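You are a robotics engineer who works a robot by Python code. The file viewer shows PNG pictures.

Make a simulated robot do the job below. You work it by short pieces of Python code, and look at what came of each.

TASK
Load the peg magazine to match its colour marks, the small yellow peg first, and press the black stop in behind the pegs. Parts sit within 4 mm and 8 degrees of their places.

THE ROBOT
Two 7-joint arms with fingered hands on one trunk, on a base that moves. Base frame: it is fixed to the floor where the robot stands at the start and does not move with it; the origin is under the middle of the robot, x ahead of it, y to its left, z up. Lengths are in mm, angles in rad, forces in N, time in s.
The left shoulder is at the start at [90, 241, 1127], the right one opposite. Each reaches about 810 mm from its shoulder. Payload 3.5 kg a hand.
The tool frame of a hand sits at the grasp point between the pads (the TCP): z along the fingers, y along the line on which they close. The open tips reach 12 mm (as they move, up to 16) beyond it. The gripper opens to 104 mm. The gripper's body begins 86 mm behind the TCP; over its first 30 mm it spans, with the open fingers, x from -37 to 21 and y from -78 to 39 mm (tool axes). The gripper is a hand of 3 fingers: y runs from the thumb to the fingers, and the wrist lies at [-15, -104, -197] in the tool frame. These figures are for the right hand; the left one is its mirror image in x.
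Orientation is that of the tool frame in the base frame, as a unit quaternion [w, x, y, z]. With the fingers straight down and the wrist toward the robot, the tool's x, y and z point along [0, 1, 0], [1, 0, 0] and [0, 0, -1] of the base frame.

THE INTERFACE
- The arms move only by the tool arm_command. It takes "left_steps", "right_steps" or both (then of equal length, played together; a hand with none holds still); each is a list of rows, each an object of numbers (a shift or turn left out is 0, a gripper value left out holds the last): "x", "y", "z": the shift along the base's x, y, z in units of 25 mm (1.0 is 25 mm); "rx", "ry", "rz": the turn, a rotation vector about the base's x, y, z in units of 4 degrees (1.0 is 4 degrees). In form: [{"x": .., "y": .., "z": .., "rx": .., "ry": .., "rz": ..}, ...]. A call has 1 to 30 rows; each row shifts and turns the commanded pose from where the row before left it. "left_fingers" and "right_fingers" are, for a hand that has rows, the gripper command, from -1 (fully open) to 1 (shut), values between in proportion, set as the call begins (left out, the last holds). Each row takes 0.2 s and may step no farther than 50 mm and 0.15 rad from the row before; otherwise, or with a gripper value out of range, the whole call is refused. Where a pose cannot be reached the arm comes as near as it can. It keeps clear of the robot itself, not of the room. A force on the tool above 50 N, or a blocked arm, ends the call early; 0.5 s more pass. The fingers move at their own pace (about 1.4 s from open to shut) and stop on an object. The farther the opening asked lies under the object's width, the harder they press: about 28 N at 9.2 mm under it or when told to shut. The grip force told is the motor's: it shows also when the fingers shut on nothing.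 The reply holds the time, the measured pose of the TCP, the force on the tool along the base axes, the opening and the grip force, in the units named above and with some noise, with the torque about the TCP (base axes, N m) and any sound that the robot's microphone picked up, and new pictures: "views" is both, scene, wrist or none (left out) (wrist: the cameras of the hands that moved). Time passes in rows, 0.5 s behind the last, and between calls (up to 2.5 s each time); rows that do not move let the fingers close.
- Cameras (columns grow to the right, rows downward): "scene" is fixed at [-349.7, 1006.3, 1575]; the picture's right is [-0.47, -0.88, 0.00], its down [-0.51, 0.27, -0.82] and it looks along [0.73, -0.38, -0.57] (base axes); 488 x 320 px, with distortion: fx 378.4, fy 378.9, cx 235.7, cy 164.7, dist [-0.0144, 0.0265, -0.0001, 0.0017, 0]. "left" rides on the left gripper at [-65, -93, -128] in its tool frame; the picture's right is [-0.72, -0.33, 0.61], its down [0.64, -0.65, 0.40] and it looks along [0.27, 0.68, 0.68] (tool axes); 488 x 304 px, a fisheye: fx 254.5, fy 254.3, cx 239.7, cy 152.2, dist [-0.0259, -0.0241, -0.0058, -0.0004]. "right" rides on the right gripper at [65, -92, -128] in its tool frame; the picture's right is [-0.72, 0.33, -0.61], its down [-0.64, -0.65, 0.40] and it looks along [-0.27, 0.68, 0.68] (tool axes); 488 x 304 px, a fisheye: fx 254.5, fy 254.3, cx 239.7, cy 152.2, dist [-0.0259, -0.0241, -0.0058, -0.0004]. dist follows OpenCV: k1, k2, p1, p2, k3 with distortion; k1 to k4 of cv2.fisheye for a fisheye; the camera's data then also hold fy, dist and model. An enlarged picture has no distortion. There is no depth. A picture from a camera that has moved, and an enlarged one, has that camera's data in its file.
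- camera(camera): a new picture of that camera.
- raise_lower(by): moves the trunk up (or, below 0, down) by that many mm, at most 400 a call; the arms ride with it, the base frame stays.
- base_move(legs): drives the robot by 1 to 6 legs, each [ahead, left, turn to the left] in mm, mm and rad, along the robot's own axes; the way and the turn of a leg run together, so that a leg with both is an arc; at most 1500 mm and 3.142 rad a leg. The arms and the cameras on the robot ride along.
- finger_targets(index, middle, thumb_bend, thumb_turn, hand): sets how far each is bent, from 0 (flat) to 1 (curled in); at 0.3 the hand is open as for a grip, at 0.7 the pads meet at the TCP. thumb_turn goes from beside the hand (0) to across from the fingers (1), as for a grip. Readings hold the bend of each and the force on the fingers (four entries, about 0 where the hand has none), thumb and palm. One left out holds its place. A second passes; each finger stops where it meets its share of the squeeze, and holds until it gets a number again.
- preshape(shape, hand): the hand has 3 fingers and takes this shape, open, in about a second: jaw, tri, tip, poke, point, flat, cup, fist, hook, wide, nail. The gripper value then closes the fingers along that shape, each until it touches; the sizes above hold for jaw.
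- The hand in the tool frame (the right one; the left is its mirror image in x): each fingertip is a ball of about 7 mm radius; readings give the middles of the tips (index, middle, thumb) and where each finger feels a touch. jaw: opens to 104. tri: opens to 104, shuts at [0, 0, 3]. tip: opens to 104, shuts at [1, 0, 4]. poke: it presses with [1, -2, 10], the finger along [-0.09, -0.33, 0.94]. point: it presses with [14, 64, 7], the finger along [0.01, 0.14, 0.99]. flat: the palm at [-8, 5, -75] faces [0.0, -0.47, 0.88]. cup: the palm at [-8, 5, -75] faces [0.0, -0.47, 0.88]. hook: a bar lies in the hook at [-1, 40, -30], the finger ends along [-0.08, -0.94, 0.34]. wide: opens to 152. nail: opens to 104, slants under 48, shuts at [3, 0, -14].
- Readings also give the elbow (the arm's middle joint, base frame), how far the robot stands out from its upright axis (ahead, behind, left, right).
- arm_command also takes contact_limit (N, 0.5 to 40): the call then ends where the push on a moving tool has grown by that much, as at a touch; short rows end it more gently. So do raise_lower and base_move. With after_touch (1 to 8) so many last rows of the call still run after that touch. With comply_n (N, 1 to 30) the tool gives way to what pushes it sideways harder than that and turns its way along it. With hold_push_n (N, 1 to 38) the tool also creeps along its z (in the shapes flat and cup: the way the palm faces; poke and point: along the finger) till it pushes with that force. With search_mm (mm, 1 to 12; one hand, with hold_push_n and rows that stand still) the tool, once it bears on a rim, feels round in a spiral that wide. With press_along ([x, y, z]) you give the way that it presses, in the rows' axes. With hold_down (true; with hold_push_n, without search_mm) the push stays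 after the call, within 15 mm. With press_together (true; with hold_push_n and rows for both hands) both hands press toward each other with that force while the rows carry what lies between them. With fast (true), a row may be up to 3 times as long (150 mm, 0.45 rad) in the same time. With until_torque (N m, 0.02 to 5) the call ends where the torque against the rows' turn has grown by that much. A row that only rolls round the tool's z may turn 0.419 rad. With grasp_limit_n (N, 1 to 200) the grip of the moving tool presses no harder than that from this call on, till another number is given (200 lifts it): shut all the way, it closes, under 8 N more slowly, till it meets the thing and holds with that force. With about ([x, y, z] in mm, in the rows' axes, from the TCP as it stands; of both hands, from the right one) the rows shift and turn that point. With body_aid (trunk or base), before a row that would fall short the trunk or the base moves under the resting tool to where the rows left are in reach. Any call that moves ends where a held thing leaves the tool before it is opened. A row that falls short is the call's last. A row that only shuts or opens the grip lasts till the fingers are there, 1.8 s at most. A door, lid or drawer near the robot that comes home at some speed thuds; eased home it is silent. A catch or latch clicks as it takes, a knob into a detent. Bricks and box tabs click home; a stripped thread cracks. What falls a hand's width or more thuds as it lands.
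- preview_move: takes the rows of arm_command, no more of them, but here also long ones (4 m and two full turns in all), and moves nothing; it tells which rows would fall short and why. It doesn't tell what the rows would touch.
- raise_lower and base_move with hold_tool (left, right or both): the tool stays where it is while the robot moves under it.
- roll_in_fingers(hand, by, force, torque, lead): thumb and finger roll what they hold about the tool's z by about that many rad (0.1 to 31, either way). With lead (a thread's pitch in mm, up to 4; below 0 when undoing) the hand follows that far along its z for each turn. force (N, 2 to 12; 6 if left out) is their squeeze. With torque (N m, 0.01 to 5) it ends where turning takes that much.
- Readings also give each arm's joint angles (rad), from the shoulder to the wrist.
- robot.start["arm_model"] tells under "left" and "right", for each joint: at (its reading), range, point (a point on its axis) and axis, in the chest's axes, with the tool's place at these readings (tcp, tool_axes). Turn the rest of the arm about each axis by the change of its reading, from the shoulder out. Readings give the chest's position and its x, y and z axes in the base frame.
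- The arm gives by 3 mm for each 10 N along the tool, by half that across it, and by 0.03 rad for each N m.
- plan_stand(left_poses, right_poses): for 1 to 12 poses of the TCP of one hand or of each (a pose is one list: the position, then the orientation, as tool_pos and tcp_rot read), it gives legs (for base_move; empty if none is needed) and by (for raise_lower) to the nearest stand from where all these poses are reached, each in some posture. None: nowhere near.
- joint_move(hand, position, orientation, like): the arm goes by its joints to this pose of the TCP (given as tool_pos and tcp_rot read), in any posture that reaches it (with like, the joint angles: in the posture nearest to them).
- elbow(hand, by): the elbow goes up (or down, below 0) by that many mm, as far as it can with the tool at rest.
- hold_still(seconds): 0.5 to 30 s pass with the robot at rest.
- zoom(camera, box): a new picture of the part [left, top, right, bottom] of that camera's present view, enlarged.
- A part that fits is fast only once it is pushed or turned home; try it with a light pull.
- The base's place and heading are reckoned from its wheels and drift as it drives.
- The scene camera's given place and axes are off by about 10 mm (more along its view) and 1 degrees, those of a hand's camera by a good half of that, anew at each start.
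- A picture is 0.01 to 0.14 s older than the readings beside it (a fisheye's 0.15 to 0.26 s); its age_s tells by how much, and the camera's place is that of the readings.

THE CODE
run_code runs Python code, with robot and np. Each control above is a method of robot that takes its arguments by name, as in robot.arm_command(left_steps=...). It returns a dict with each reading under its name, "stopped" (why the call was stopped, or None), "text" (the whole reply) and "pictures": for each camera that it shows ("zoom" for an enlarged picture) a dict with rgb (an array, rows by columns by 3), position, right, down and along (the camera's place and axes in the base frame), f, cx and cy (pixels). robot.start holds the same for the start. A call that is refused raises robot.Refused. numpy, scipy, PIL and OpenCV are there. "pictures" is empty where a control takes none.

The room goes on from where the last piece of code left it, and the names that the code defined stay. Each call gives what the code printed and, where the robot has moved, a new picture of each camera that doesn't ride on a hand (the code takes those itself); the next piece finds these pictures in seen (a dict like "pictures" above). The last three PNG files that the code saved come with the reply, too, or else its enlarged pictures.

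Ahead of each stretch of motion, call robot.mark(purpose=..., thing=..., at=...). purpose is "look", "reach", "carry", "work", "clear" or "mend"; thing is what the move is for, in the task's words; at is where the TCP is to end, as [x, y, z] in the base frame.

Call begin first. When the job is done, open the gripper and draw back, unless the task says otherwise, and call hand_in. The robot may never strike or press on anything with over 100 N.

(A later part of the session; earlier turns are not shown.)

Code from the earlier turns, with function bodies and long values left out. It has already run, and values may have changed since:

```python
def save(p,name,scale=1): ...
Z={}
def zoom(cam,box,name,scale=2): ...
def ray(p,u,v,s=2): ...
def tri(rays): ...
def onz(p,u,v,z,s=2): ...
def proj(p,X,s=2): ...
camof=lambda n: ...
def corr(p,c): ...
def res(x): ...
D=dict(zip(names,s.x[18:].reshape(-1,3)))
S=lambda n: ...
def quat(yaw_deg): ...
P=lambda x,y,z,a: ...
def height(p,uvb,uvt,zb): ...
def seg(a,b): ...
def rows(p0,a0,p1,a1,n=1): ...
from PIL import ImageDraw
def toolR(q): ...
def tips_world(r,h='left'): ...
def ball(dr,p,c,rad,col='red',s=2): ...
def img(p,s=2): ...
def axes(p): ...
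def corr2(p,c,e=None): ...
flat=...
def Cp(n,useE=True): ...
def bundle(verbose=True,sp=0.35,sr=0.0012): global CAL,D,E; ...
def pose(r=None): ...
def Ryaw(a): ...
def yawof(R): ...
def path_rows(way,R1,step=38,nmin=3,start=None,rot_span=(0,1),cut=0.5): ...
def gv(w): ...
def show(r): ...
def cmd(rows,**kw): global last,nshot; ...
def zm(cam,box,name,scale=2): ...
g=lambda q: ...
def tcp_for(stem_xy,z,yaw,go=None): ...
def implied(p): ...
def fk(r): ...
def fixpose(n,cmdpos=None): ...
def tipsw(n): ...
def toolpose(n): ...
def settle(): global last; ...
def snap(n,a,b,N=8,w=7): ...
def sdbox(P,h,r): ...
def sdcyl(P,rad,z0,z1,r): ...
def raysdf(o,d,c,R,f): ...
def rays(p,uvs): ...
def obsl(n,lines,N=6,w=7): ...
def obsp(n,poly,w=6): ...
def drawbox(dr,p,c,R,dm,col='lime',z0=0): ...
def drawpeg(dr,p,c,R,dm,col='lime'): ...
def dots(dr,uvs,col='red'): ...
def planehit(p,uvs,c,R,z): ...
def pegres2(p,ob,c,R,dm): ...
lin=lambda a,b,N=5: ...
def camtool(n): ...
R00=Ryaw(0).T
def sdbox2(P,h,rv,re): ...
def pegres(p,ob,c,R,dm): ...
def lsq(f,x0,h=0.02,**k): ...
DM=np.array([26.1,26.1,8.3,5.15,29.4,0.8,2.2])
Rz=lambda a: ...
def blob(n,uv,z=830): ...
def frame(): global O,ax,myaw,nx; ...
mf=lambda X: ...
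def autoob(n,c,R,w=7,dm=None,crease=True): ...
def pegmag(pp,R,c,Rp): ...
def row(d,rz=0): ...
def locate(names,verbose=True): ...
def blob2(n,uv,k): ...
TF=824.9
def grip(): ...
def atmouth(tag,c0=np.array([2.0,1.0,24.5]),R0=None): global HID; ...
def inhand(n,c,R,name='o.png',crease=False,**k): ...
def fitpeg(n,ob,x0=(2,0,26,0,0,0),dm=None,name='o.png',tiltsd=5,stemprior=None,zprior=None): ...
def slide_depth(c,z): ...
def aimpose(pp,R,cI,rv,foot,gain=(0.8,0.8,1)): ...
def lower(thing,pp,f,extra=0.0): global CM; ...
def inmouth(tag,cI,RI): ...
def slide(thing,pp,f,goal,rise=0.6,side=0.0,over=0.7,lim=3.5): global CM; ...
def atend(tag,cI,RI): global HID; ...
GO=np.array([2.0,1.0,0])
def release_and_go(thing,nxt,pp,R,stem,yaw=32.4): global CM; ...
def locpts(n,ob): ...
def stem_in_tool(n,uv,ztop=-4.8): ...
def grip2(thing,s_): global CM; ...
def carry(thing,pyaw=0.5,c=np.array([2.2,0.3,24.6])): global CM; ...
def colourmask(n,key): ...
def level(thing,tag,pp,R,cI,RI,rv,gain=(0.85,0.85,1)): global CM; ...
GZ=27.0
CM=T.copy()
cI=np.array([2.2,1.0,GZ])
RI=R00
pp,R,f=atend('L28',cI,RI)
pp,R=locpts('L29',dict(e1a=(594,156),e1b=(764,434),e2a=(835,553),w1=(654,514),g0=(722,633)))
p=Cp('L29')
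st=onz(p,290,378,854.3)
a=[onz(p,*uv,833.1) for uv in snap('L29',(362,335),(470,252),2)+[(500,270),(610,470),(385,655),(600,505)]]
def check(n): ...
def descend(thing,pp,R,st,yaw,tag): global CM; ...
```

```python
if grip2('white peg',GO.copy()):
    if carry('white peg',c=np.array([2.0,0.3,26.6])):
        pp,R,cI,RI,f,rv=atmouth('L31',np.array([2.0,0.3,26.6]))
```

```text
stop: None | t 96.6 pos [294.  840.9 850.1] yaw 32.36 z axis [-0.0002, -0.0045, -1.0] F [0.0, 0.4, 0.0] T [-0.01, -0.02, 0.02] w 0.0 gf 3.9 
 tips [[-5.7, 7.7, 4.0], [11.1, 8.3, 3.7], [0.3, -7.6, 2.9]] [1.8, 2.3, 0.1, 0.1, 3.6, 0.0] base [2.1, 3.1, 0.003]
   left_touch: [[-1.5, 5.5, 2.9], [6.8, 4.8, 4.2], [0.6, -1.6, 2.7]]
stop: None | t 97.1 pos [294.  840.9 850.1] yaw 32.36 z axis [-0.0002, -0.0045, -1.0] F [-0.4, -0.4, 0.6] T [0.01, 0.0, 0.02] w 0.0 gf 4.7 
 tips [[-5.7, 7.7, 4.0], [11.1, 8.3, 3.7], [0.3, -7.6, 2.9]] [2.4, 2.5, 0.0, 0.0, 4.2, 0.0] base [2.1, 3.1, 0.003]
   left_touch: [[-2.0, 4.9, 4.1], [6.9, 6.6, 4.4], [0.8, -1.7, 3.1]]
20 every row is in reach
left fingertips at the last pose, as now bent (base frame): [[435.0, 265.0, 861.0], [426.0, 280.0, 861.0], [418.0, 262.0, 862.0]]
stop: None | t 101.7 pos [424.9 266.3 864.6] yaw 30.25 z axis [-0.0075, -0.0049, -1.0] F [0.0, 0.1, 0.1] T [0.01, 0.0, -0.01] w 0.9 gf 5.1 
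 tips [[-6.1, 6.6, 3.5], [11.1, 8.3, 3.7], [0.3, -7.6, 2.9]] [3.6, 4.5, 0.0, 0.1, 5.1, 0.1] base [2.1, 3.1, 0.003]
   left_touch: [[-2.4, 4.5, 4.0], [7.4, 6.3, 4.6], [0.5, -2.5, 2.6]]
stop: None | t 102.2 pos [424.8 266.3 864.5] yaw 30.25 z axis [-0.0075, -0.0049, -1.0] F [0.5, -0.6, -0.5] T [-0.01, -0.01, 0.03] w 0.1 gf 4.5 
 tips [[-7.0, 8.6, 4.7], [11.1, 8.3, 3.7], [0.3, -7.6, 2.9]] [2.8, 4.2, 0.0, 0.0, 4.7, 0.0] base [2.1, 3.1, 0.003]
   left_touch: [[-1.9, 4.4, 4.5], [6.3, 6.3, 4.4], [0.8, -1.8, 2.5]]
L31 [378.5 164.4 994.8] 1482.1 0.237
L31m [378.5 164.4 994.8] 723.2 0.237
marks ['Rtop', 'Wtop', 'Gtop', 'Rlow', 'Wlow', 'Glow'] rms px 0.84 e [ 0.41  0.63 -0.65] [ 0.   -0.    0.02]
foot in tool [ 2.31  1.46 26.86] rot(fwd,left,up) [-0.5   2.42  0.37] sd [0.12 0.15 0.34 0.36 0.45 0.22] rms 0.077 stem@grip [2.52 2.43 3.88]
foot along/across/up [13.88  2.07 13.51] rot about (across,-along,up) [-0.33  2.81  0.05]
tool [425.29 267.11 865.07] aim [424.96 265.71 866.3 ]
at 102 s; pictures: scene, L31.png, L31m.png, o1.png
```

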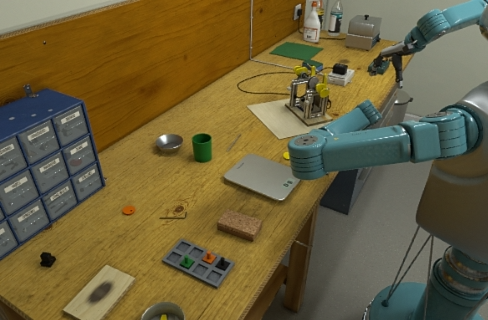

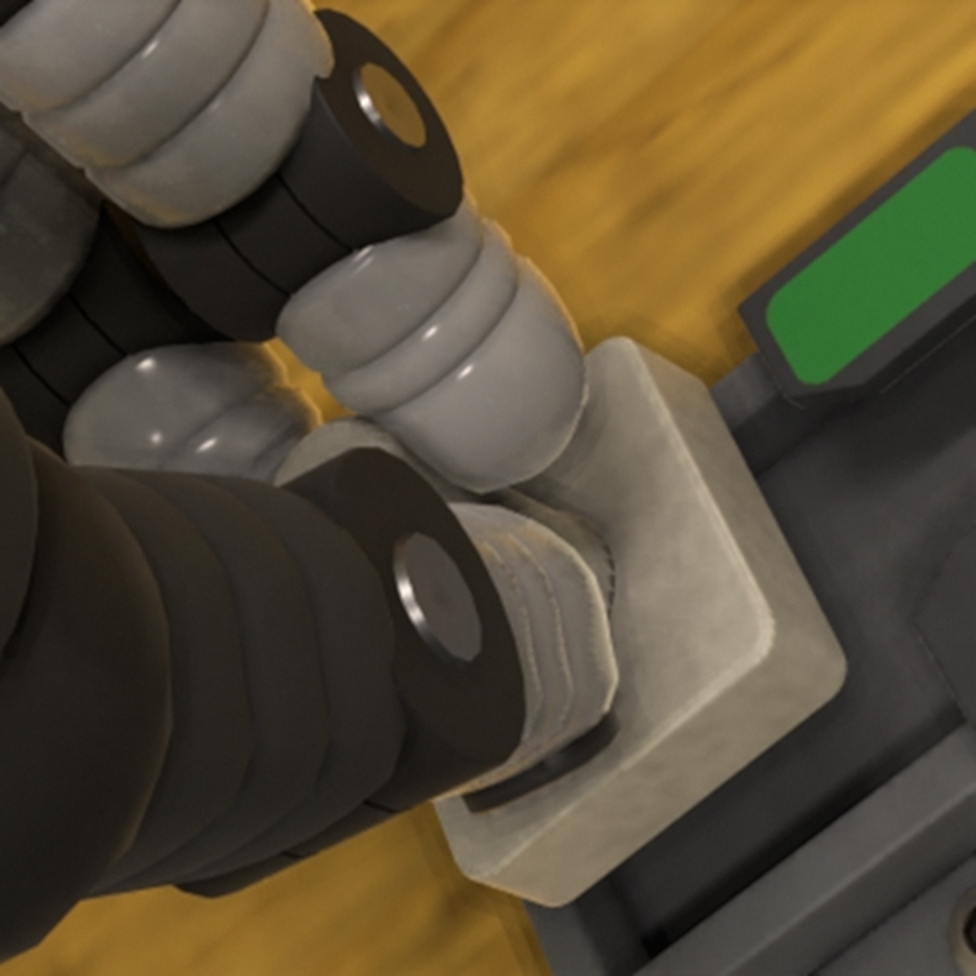

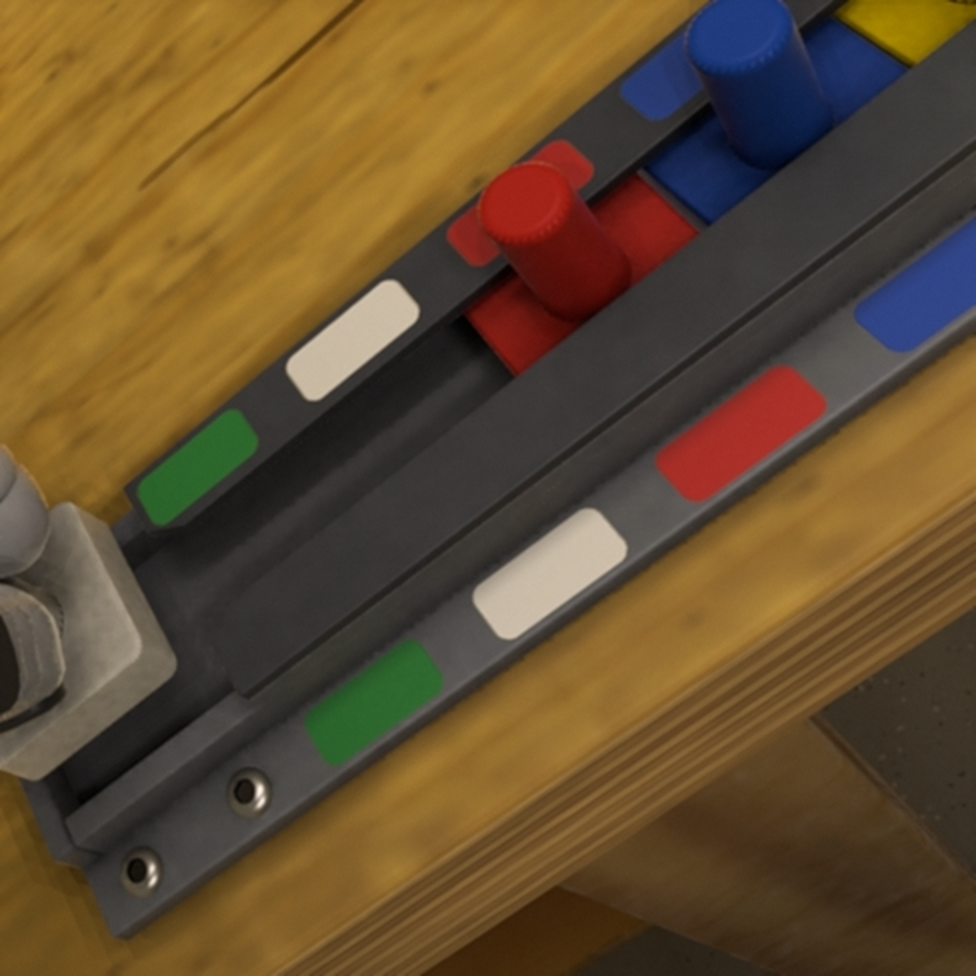

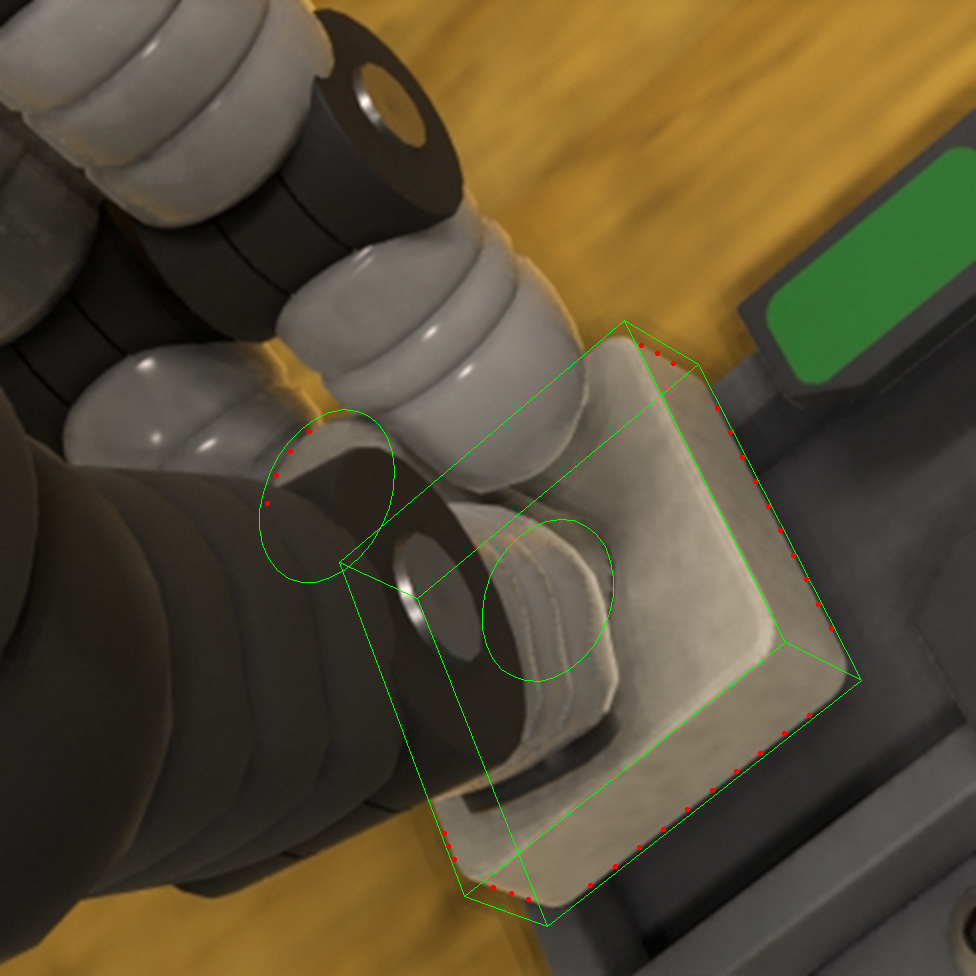

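```python
HID='YBR'
pp,R=locate(['L31m']);cI=slide_depth(cI,26.6);f,rv=pegmag(pp,R,cI,RI)
pp,R,f,rv=level('white peg','L32',pp,R,cI,RI,rv,gain=(0.5,0.6,1))
if abs(f[1]-0.1)<0.8 and abs(f[0]-15.3)<1.5:
    lower('white peg',pp,f)
    pp,R,f,rv=inmouth('L33',cI,RI)
```

```text
marks ['Wtop', 'Gtop', 'Rlow', 'Wlow', 'Glow'] rms px 0.31 e [ 0.38  0.58 -0.58] [ 0.01  0.01 -0.01]
foot along/across/up [14.04  1.88 13.85] rot about (across,-along,up) [-0.32  2.81  0.02]
stop: None | t 103.3 pos [422.9 264.1 861.5] yaw 30.25 z axis [0.0196, 0.0141, -0.9997] F [0.0, -0.2, 0.3] T [-0.03, 0.0, 0.04] w 0.1 gf 5.0 
 tips [[-7.0, 8.6, 4.7], [11.1, 8.3, 3.7], [0.3, -7.6, 2.9]] [2.6, 4.3, 0.1, 0.0, 4.8, 0.1] base [2.1, 3.1, 0.003]
   left_touch: [[-1.9, 5.4, 3.7], [6.1, 5.8, 4.0], [1.0, -1.8, 2.3]]
stop: None | t 103.8 pos [423.1 264.1 861.7] yaw 30.35 z axis [0.0206, 0.0159, -0.9997] F [-0.4, 0.1, 0.7] T [0.02, 0.0, 0.03] w 0.1 gf 5.0 
 tips [[-7.0, 8.6, 4.7], [11.1, 8.3, 3.7], [0.3, -7.6, 2.9]] [2.7, 4.3, 0.0, 0.0, 4.8, 0.1] base [2.1, 3.1, 0.003]
   left_touch: [[-2.0, 4.6, 4.5], [6.2, 5.1, 3.3], [1.2, -2.0, 3.6]]
L32m [373.4 159.1 985.6] 723.2 0.241
L32 [373.4 159.1 985.6] 1482.1 0.241
marks ['Wtop', 'Gtop', 'Rlow', 'Wlow', 'Glow'] rms px 0.18 e [ 0.39  0.38 -0.06] [ 0.   -0.01  0.01]
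foot along/across/up [15.35  0.35  9.74] rot about (across,-along,up) [-0.31  0.88 -0.05]
tool [423.86 264.68 860.99] aim [423.67 264.55 861.05]
stop: None | t 105.8 pos [423.2 264.  852.4] yaw 30.25 z axis [0.0216, 0.0176, -0.9996] F [-0.8, -0.1, 1.9] T [-0.06, 0.03, 0.03] w 0.1 gf 4.9 
 tips [[-6.6, 7.2, 3.2], [11.1, 8.3, 3.7], [0.3, -7.6, 2.9]] [3.9, 4.2, 0.0, 0.1, 5.4, 0.1] base [2.1, 3.1, 0.003]
   left_touch: [[-1.2, 4.5, 3.8], [6.5, 4.3, 4.8], [0.8, -2.1, 2.6]]
stop: None | t 106.3 pos [423.2 264.2 852.4] yaw 30.25 z axis [0.0216, 0.0176, -0.9996] F [0.4, -0.4, 0.3] T [0.0, -0.02, -0.03] w 0.1 gf 4.9 
 tips [[-6.6, 7.2, 3.2], [11.1, 8.3, 3.7], [0.3, -7.6, 2.9]] [3.2, 4.0, 0.0, 0.0, 5.2, 0.1] base [2.1, 3.1, 0.003]
   left_touch: [[-1.4, 4.2, 3.3], [6.6, 4.7, 4.6], [1.6, -1.8, 3.4]]
mean [-0.13, 0.0, 0.87]
L33m [373.8 160.7 978.3] 723.2 0.259
L33 [373.8 160.7 978.3] 1482.1 0.259
marks ['Wtop', 'Gtop', 'Rlow', 'Wlow', 'Glow'] rms px 0.32 e [-0.2   0.13 -0.14] [ 0.02  0.03 -0.04]
foot along/across/up [14.87  0.08  0.82] rot about (across,-along,up) [-0.36  0.9   0.02]
tool [423.39 264.98 852.07] aim [423.63 264.59 851.25]
at 106 s; pictures: scene, L33m.png, L33.png, o1.png
```

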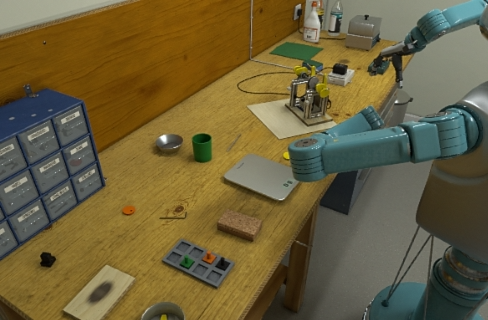

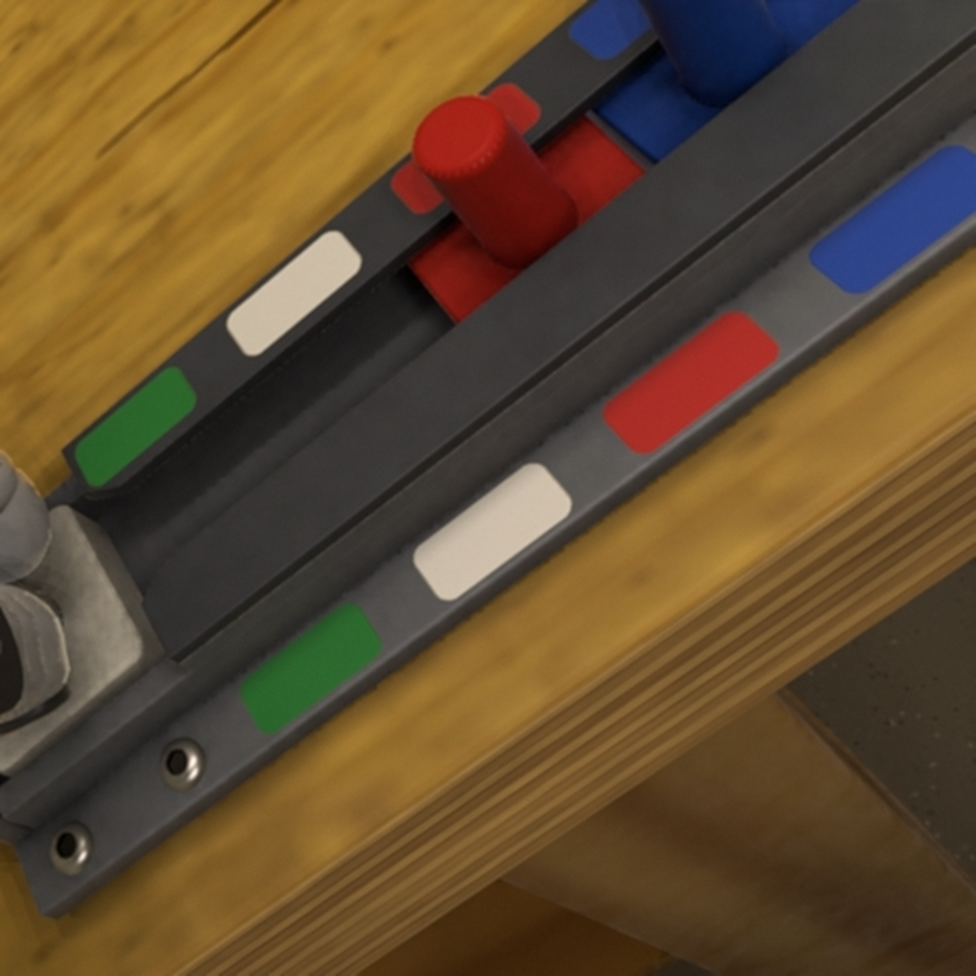

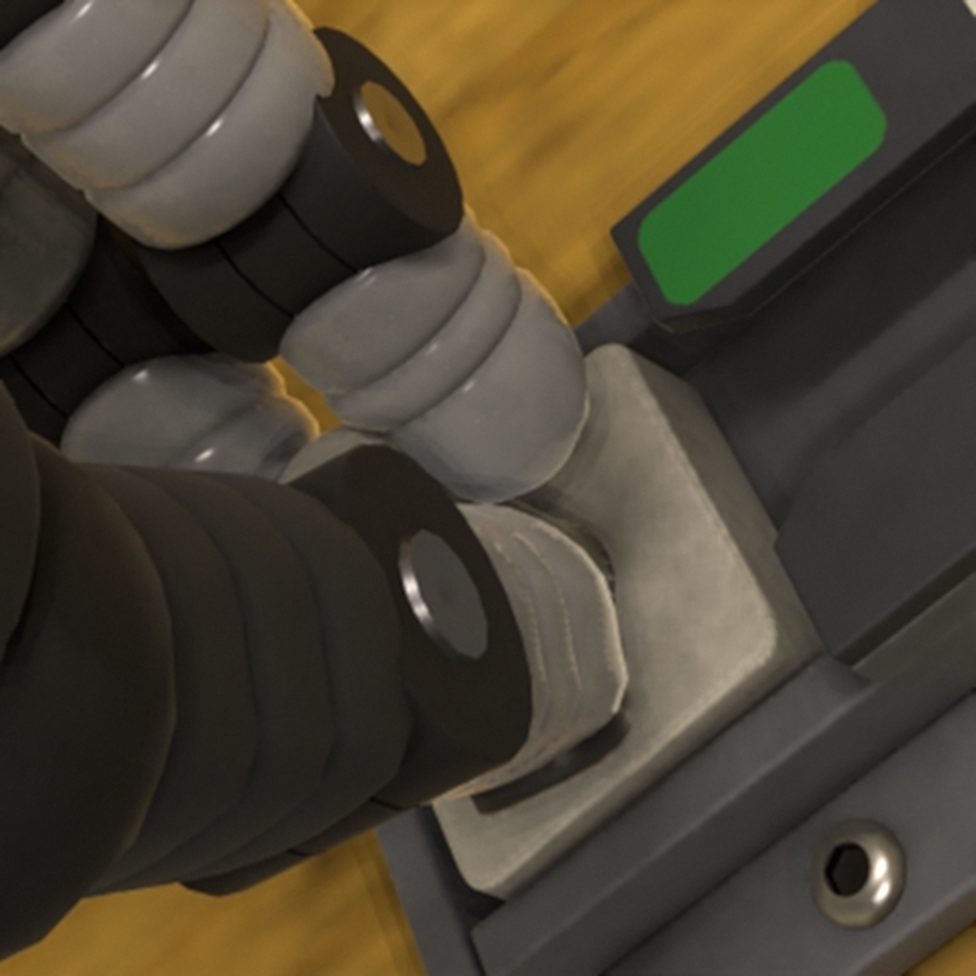

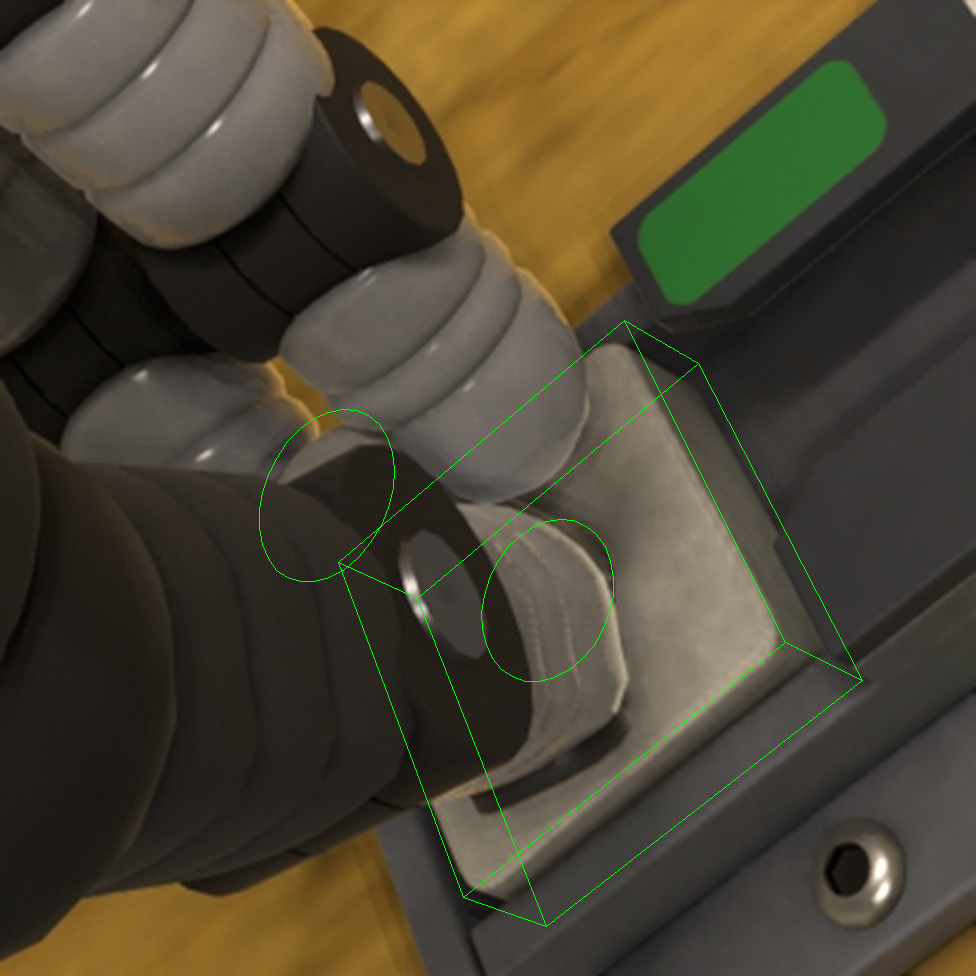

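```python
slide('white peg',pp,f,67.4,rise=0.0,side=-0.2,over=1.0)
pp,R,f=atend('L34',cI,RI)
```

```text
stop: None | t 109.6 pos [450.3 218.1 851.9] yaw 30.35 z axis [0.0224, 0.0149, -0.9996] F [0.0, 0.4, 0.8] T [-0.01, 0.01, -0.03] w 0.1 gf 4.7 
 tips [[-6.6, 7.2, 3.2], [11.1, 8.3, 3.7], [0.3, -7.6, 2.9]] [3.4, 4.3, 0.0, 0.0, 5.3, 0.0] base [2.1, 3.1, 0.003]
   left_touch: [[-2.1, 5.9, 3.7], [8.0, 4.6, 3.8], [1.5, -1.8, 2.5]]
stop: None | t 110.1 pos [450.4 218.1 852. ] yaw 30.25 z axis [0.0216, 0.0176, -0.9996] F [-0.7, 0.4, -0.2] T [-0.03, -0.02, 0.02] w 0.1 gf 4.7 
 tips [[-6.6, 7.2, 3.2], [11.1, 8.3, 3.7], [0.3, -7.6, 2.9]] [3.4, 4.4, 0.1, 0.0, 5.2, 0.0] base [2.1, 3.1, 0.003]
   left_touch: [[-2.2, 4.9, 3.5], [7.3, 5.5, 4.2], [2.0, -1.6, 2.8]]
mean along/across/up -0.07919652563082974 0.45412323253496434 0.23
L34 [400.3 112.8 976.9] 1482.1 0.238
L34m [400.3 112.8 976.9] 606.0 0.238
marks ['Blow', 'Rlow', 'Wlow', 'Glow'] rms px 0.78 e [-0.05  0.41  0.44] [ 0.   -0.01  0.03]
foot along/across/up [68.7  -0.48  1.  ] rot about (across,-along,up) [-0.34  0.89 -0.03]
tool [450.39 218.4  852.25] aim [450.55 218.86 852.07]
at 110 s; pictures: scene, L34.png, L34m.png
```

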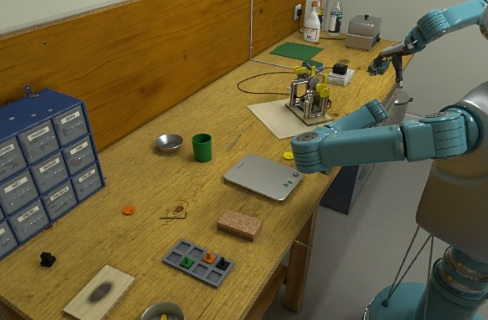

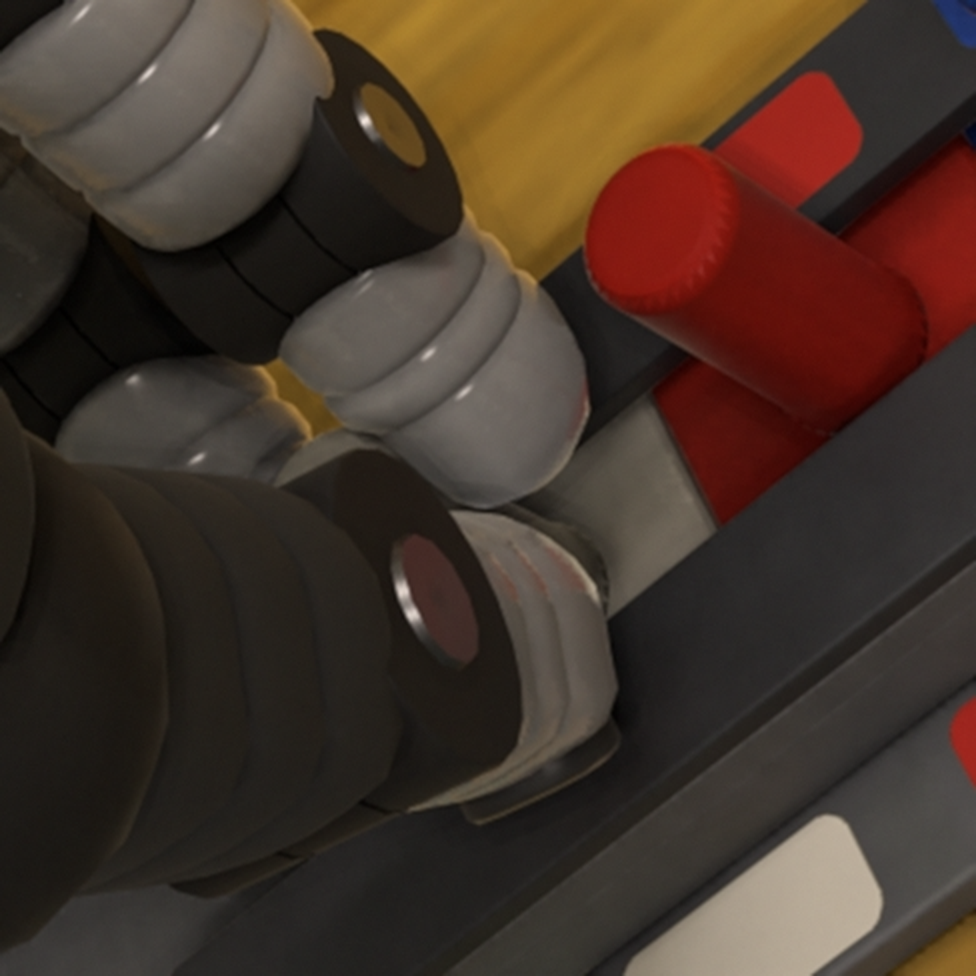

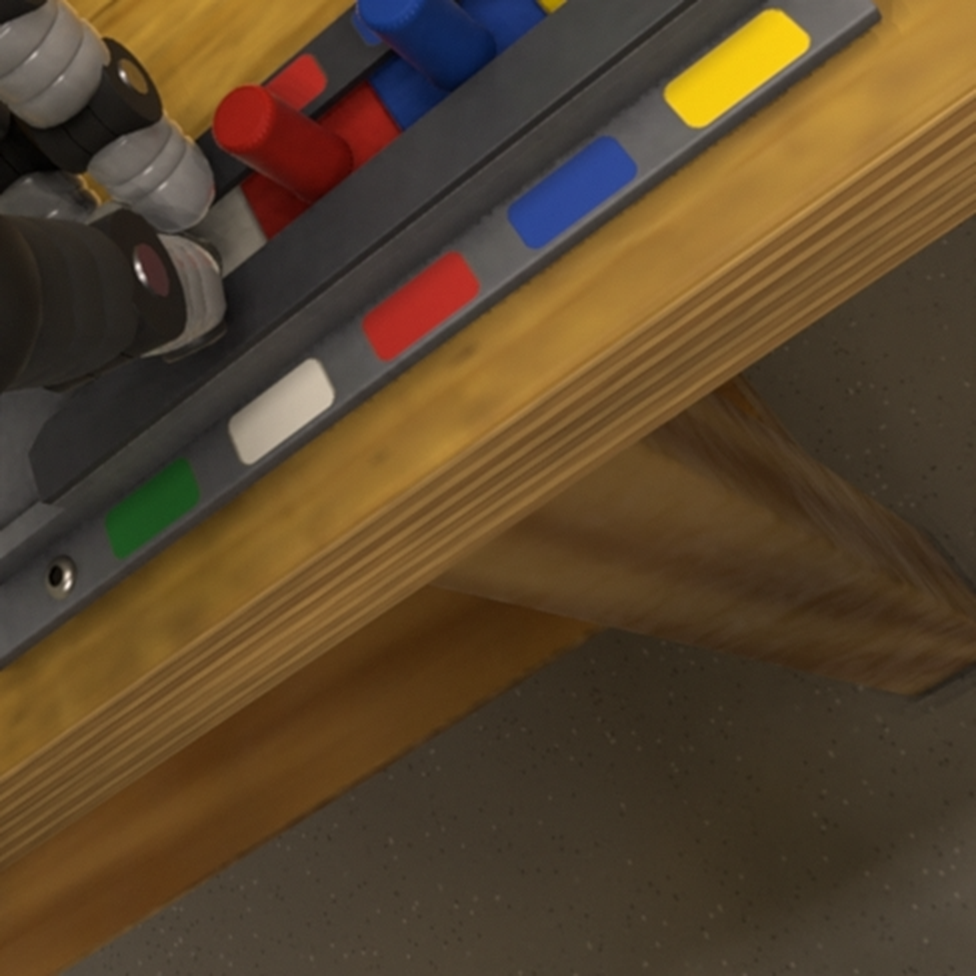

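```python
if release_and_go('white peg','green peg',pp,R,D['gtop']):
    zm('scene',[305,138,355,180],'S35')
    zm('left',[225,170,315,260],'L35');fixpose('L35',CM)
    im=img(Z['L35']);dr=ImageDraw.Draw(im);dots(dr,[proj(Cp('L35'),D[k]) for k in flat[-1]+['otop','gtop','w1','g0','e2a','e1b']],'lime');im.save('L35.png')
```

```text
every row is in reach
left fingertips at the last pose, as now bent (base frame): [[270.0, 817.0, 872.0], [261.0, 832.0, 872.0], [254.0, 814.0, 873.0]]
stop: None | t 112.4 pos [451.  217.3 880.5] yaw 30.15 z axis [0.0214, 0.0131, -0.9997] F [0.6, 0.0, 0.0] T [0.02, 0.04, -0.01] w 23.9 gf 0.1 
 tips [[-6.4, 18.1, 3.7], [10.6, 19.1, 4.1], [-0.1, -20.3, 2.9]] [0.0, 0.1, 0.0, 0.0, 0.0, 0.1] base [2.1, 3.1, 0.003]
stop: None | t 116.3 pos [260.7 819.  876.5] yaw 32.36 z axis [0.0008, -0.0027, -1.0] F [0.2, 0.0, -0.8] T [0.01, -0.01, 0.01] w 23.9 gf 0.0 
 tips [[-6.4, 18.1, 3.7], [10.6, 19.1, 4.1], [-0.1, -20.3, 2.9]] [0.1, 0.1, 0.0, 0.1, 0.1, 0.0] base [2.1, 3.1, 0.003]
stop: None | t 116.8 pos [260.5 818.9 876.7] yaw 32.51 z axis [-0.0027, -0.0008, -1.0] F [0.0, 0.5, -0.2] T [-0.03, 0.0, -0.02] w 23.9 gf 0.0 
 tips [[-6.4, 18.1, 3.7], [10.6, 19.1, 4.1], [-0.1, -20.3, 2.9]] [0.0, 0.0, 0.1, 0.0, 0.1, 0.0] base [2.1, 3.1, 0.003]
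S35 [-349.7 1006.3 1575. ] 2892.8 0.092
L35 [ 217.2  714.5 1005. ] 1217.7 0.227
at 117 s; pictures: scene, S35.png, L35.png
```

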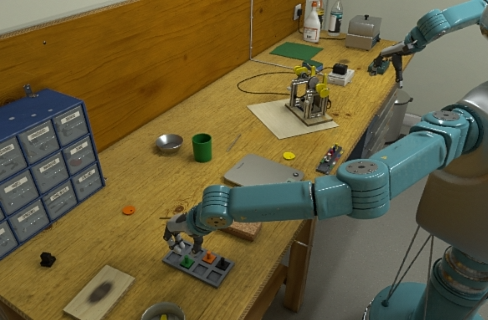

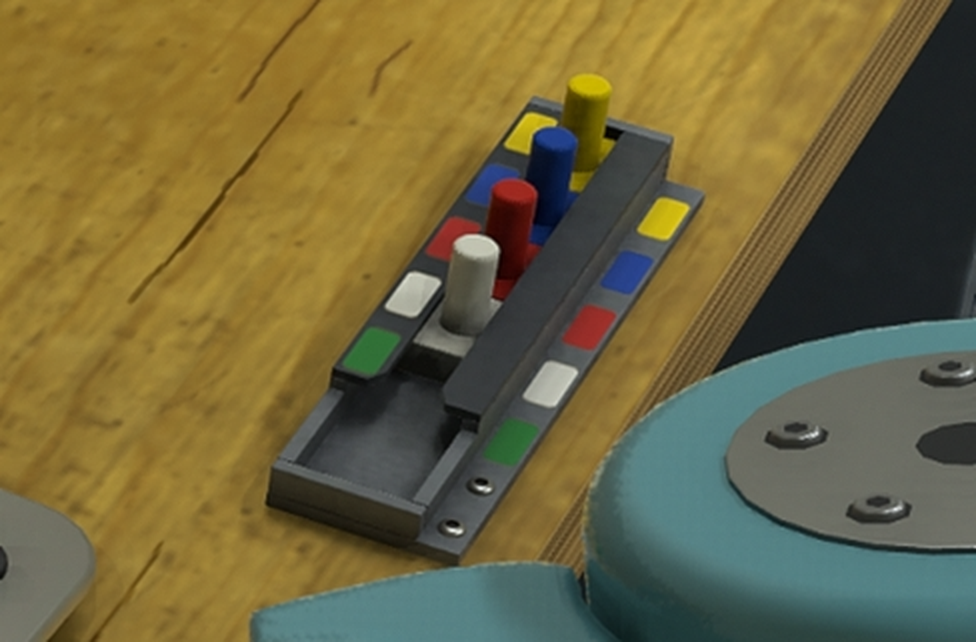

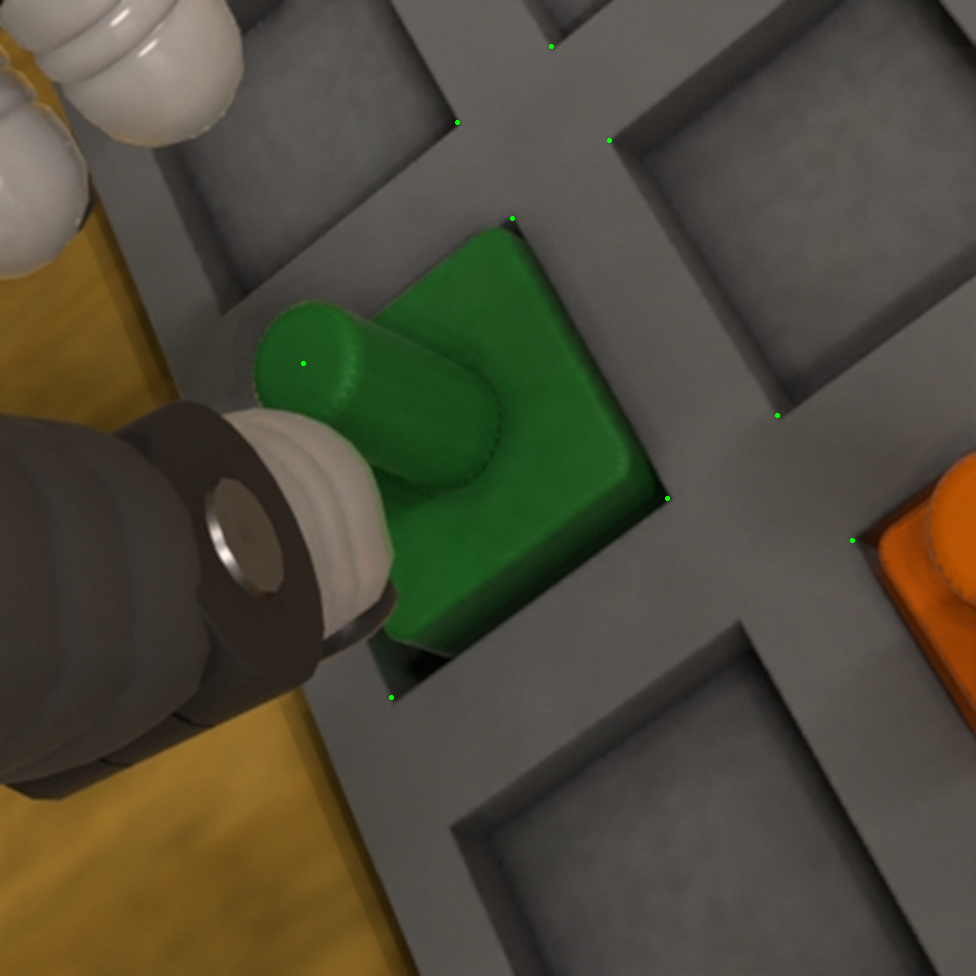

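```python
pp,R=locpts('L35',dict(w1=(460,124),e1b=(553,48),e2a=(610,140),g0=(513,217),tg1=(670,498),tg2=(395,703),te1=(781,418),to1=(855,541)))
p=Cp('L35');st=onz(p,306,357,854.3);print(pp,st)
a=[onz(p,*uv,833.1) for uv in snap('L35',(375,316),(482,233),2)+[(518,250),(626,450),(412,635),(620,485)]];print(seg(a[0],a[1]),seg(a[2],a[3]),seg(a[4],a[5]))
descend('green peg',pp,R,st,32.4,'L36')
```

```text
res [-1.03 -0.51 -0.22 -1.11  1.77  1.44  1.48  2.48 -0.07  1.49 -1.16 -3.61 -1.21 -1.73  0.74  0.6 ] e [ 0.08  0.2  -0.06]
[260.82 819.49 876.94] [261.37 821.58 854.3 ]
(np.float64(6.1), np.float64(-57.2)) (np.float64(20.2), np.float64(-148.3)) (np.float64(21.6), np.float64(-58.4))
stop: None | t 117.9 pos [260.5 819.7 850.9] yaw 32.51 z axis [0.0008, -0.0027, -1.0] F [-1.1, -0.6, 0.8] T [0.0, -0.02, 0.01] w 23.9 gf 0.0 
 tips [[-6.4, 18.1, 3.7], [10.6, 19.1, 4.1], [-0.1, -20.3, 2.9]] [0.0, 0.0, 0.0, 0.0, 0.0, 0.0] base [2.1, 3.1, 0.003]
stop: None | t 118.4 pos [260.5 819.7 851. ] yaw 32.51 z axis [-0.0027, -0.0008, -1.0] F [0.2, 0.2, -0.9] T [-0.01, -0.04, -0.02] w 23.9 gf 0.1 
 tips [[-6.4, 18.1, 3.7], [10.6, 19.1, 4.1], [-0.1, -20.3, 2.9]] [0.0, 0.0, 0.0, 0.1, 0.0, 0.0] base [2.1, 3.1, 0.003]
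L36 [217.5 715.1 978.7] 1482.1 0.254
at 118 s; pictures: scene, L36.png
```

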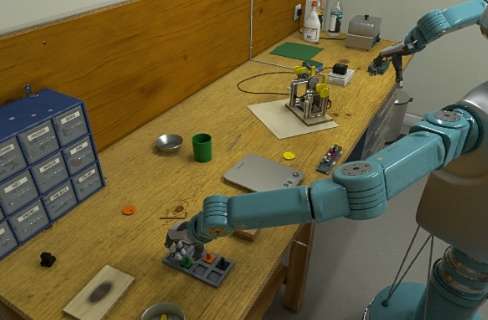

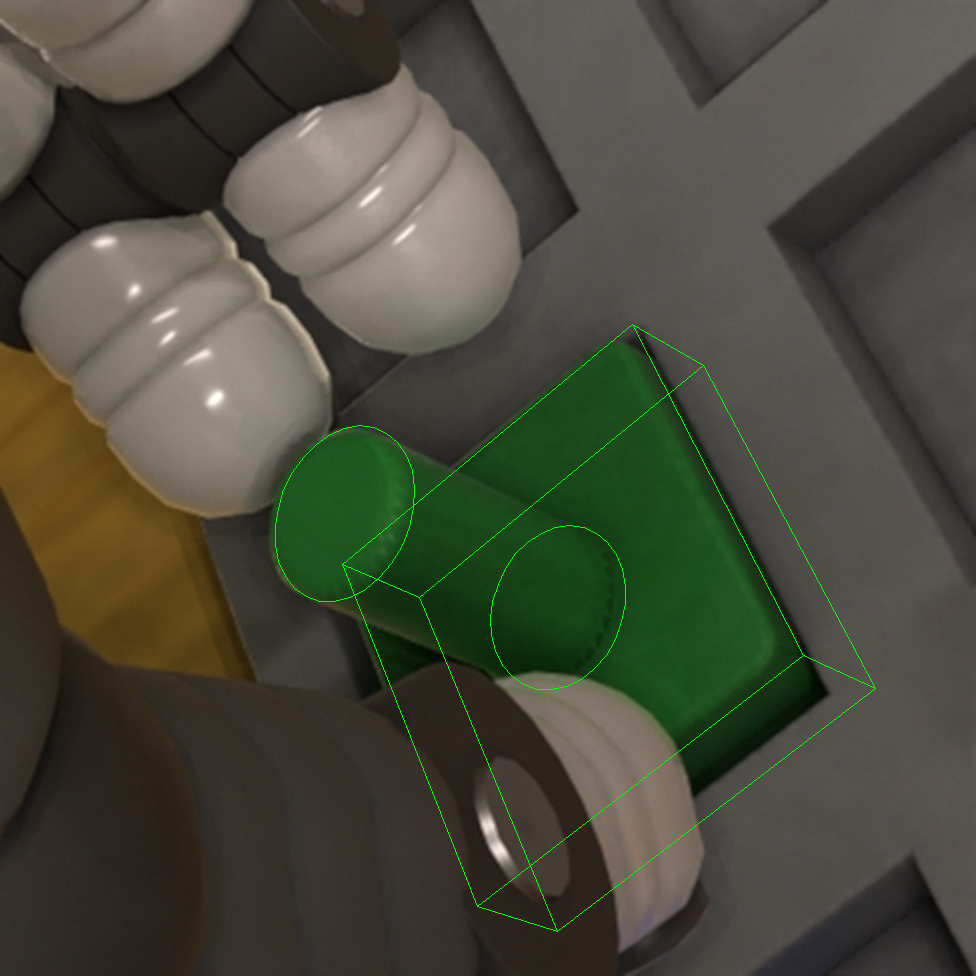

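```python
def atmouth(tag,c0,R0=None,hid='YBRW'):
    global HID
    HID=hid
    zm('left',[205,160,285,230],tag);fixpose(tag,CM)
    zm('left',[245,105,385,245],tag+'m');fixpose(tag+'m',CM)
    pp,R=locate([tag+'m'])
    c,Rp=inhand(tag,c0,R00 if R0 is None else R0,stemprior=np.array([2.6,1.0]),tiltsd=3,name='o1.png')
    f,rv=pegmag(pp,R,c,Rp);print('tool',pp,'aim',CM);return pp,R,c,Rp,f,rv
if grip2('green peg',GO.copy()):
    if carry('green peg',c=np.array([2.0,0.8,26.3])):
        pp,R,cI,RI,f,rv=atmouth('L37',np.array([2.0,0.8,26.3]))
```

```text
stop: None | t 120.6 pos [260.5 819.7 851. ] yaw 32.51 z axis [-0.0027, -0.0008, -1.0] F [0.2, 0.6, -0.5] T [0.0, 0.03, 0.0] w 1.4 gf 4.1 
 tips [[-5.9, 6.4, 4.3], [11.1, 7.6, 4.5], [0.0, -9.8, 2.8]] [1.9, 2.6, 0.0, 0.1, 3.6, 0.0] base [2.1, 3.1, 0.003]
   left_touch: [[-0.6, 3.2, 3.9], [7.0, 4.0, 4.0], [1.4, -4.0, 3.1]]
stop: None | t 121.1 pos [260.5 819.7 851. ] yaw 32.51 z axis [-0.0027, -0.0008, -1.0] F [0.2, -0.3, -0.4] T [0.0, 0.02, 0.0] w 1.4 gf 3.4 
 tips [[-5.9, 6.4, 4.3], [11.1, 7.6, 4.5], [0.0, -9.8, 2.8]] [1.9, 2.8, 0.0, 0.0, 3.5, 0.0] base [2.1, 3.1, 0.003]
   left_touch: [[-0.8, 2.9, 4.1], [6.7, 3.8, 3.4], [1.4, -3.5, 2.3]]
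20 every row is in reach
left fingertips at the last pose, as now bent (base frame): [[432.0, 263.0, 861.0], [426.0, 278.0, 861.0], [415.0, 260.0, 862.0]]
stop: None | t 125.5 pos [424.5 264.  864.8] yaw 30.25 z axis [-0.002, -0.0035, -1.0] F [-0.6, -0.7, 0.0] T [0.0, 0.0, -0.02] w 0.9 gf 5.6 
 tips [[-6.6, 4.8, 3.9], [11.3, 7.2, 3.3], [0.0, -8.4, 3.8]] [3.0, 5.5, 0.1, 0.1, 5.2, 0.0] base [2.1, 3.1, 0.003]
   left_touch: [[-1.1, 3.3, 3.8], [7.4, 3.6, 4.5], [2.2, -5.1, 4.0]]
stop: None | t 126.0 pos [424.6 264.  865. ] yaw 30.15 z axis [-0.0003, -0.0045, -1.0] F [-0.7, 0.2, -0.3] T [0.01, 0.0, 0.02] w 0.9 gf 5.3 
 tips [[-6.6, 4.8, 3.9], [11.3, 7.2, 3.3], [0.0, -8.4, 3.8]] [2.9, 5.5, 0.1, 0.0, 5.4, 0.0] base [2.1, 3.1, 0.003]
   left_touch: [[-1.7, 2.7, 3.6], [8.1, 3.9, 3.4], [2.1, -3.7, 3.2]]
L37 [377.1 163.2 994. ] 1482.1 0.226
L37m [377.1 163.2 994. ] 723.2 0.226
marks ['Gtop', 'Rlow', 'Wlow', 'Glow'] rms px 0.25 e [ 0.38  0.06 -0.48] [-0.01 -0.01  0.  ]
foot in tool [ 3.71  0.19 27.65] rot(fwd,left,up) [-1.32  3.41 10.54] sd [0.12 0.14 0.35 0.39 0.62 0.25] rms 0.073 stem@grip [4.37 1.5  4.69]
foot along/across/up [14.13 -0.37 12.7 ] rot about (across,-along,up) [-1.38  3.58 10.01]
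tool [424.95 265.13 865.06] aim [424.52 265.46 866.  ]
at 126 s; pictures: scene, L37.png, L37m.png, o1.png
```

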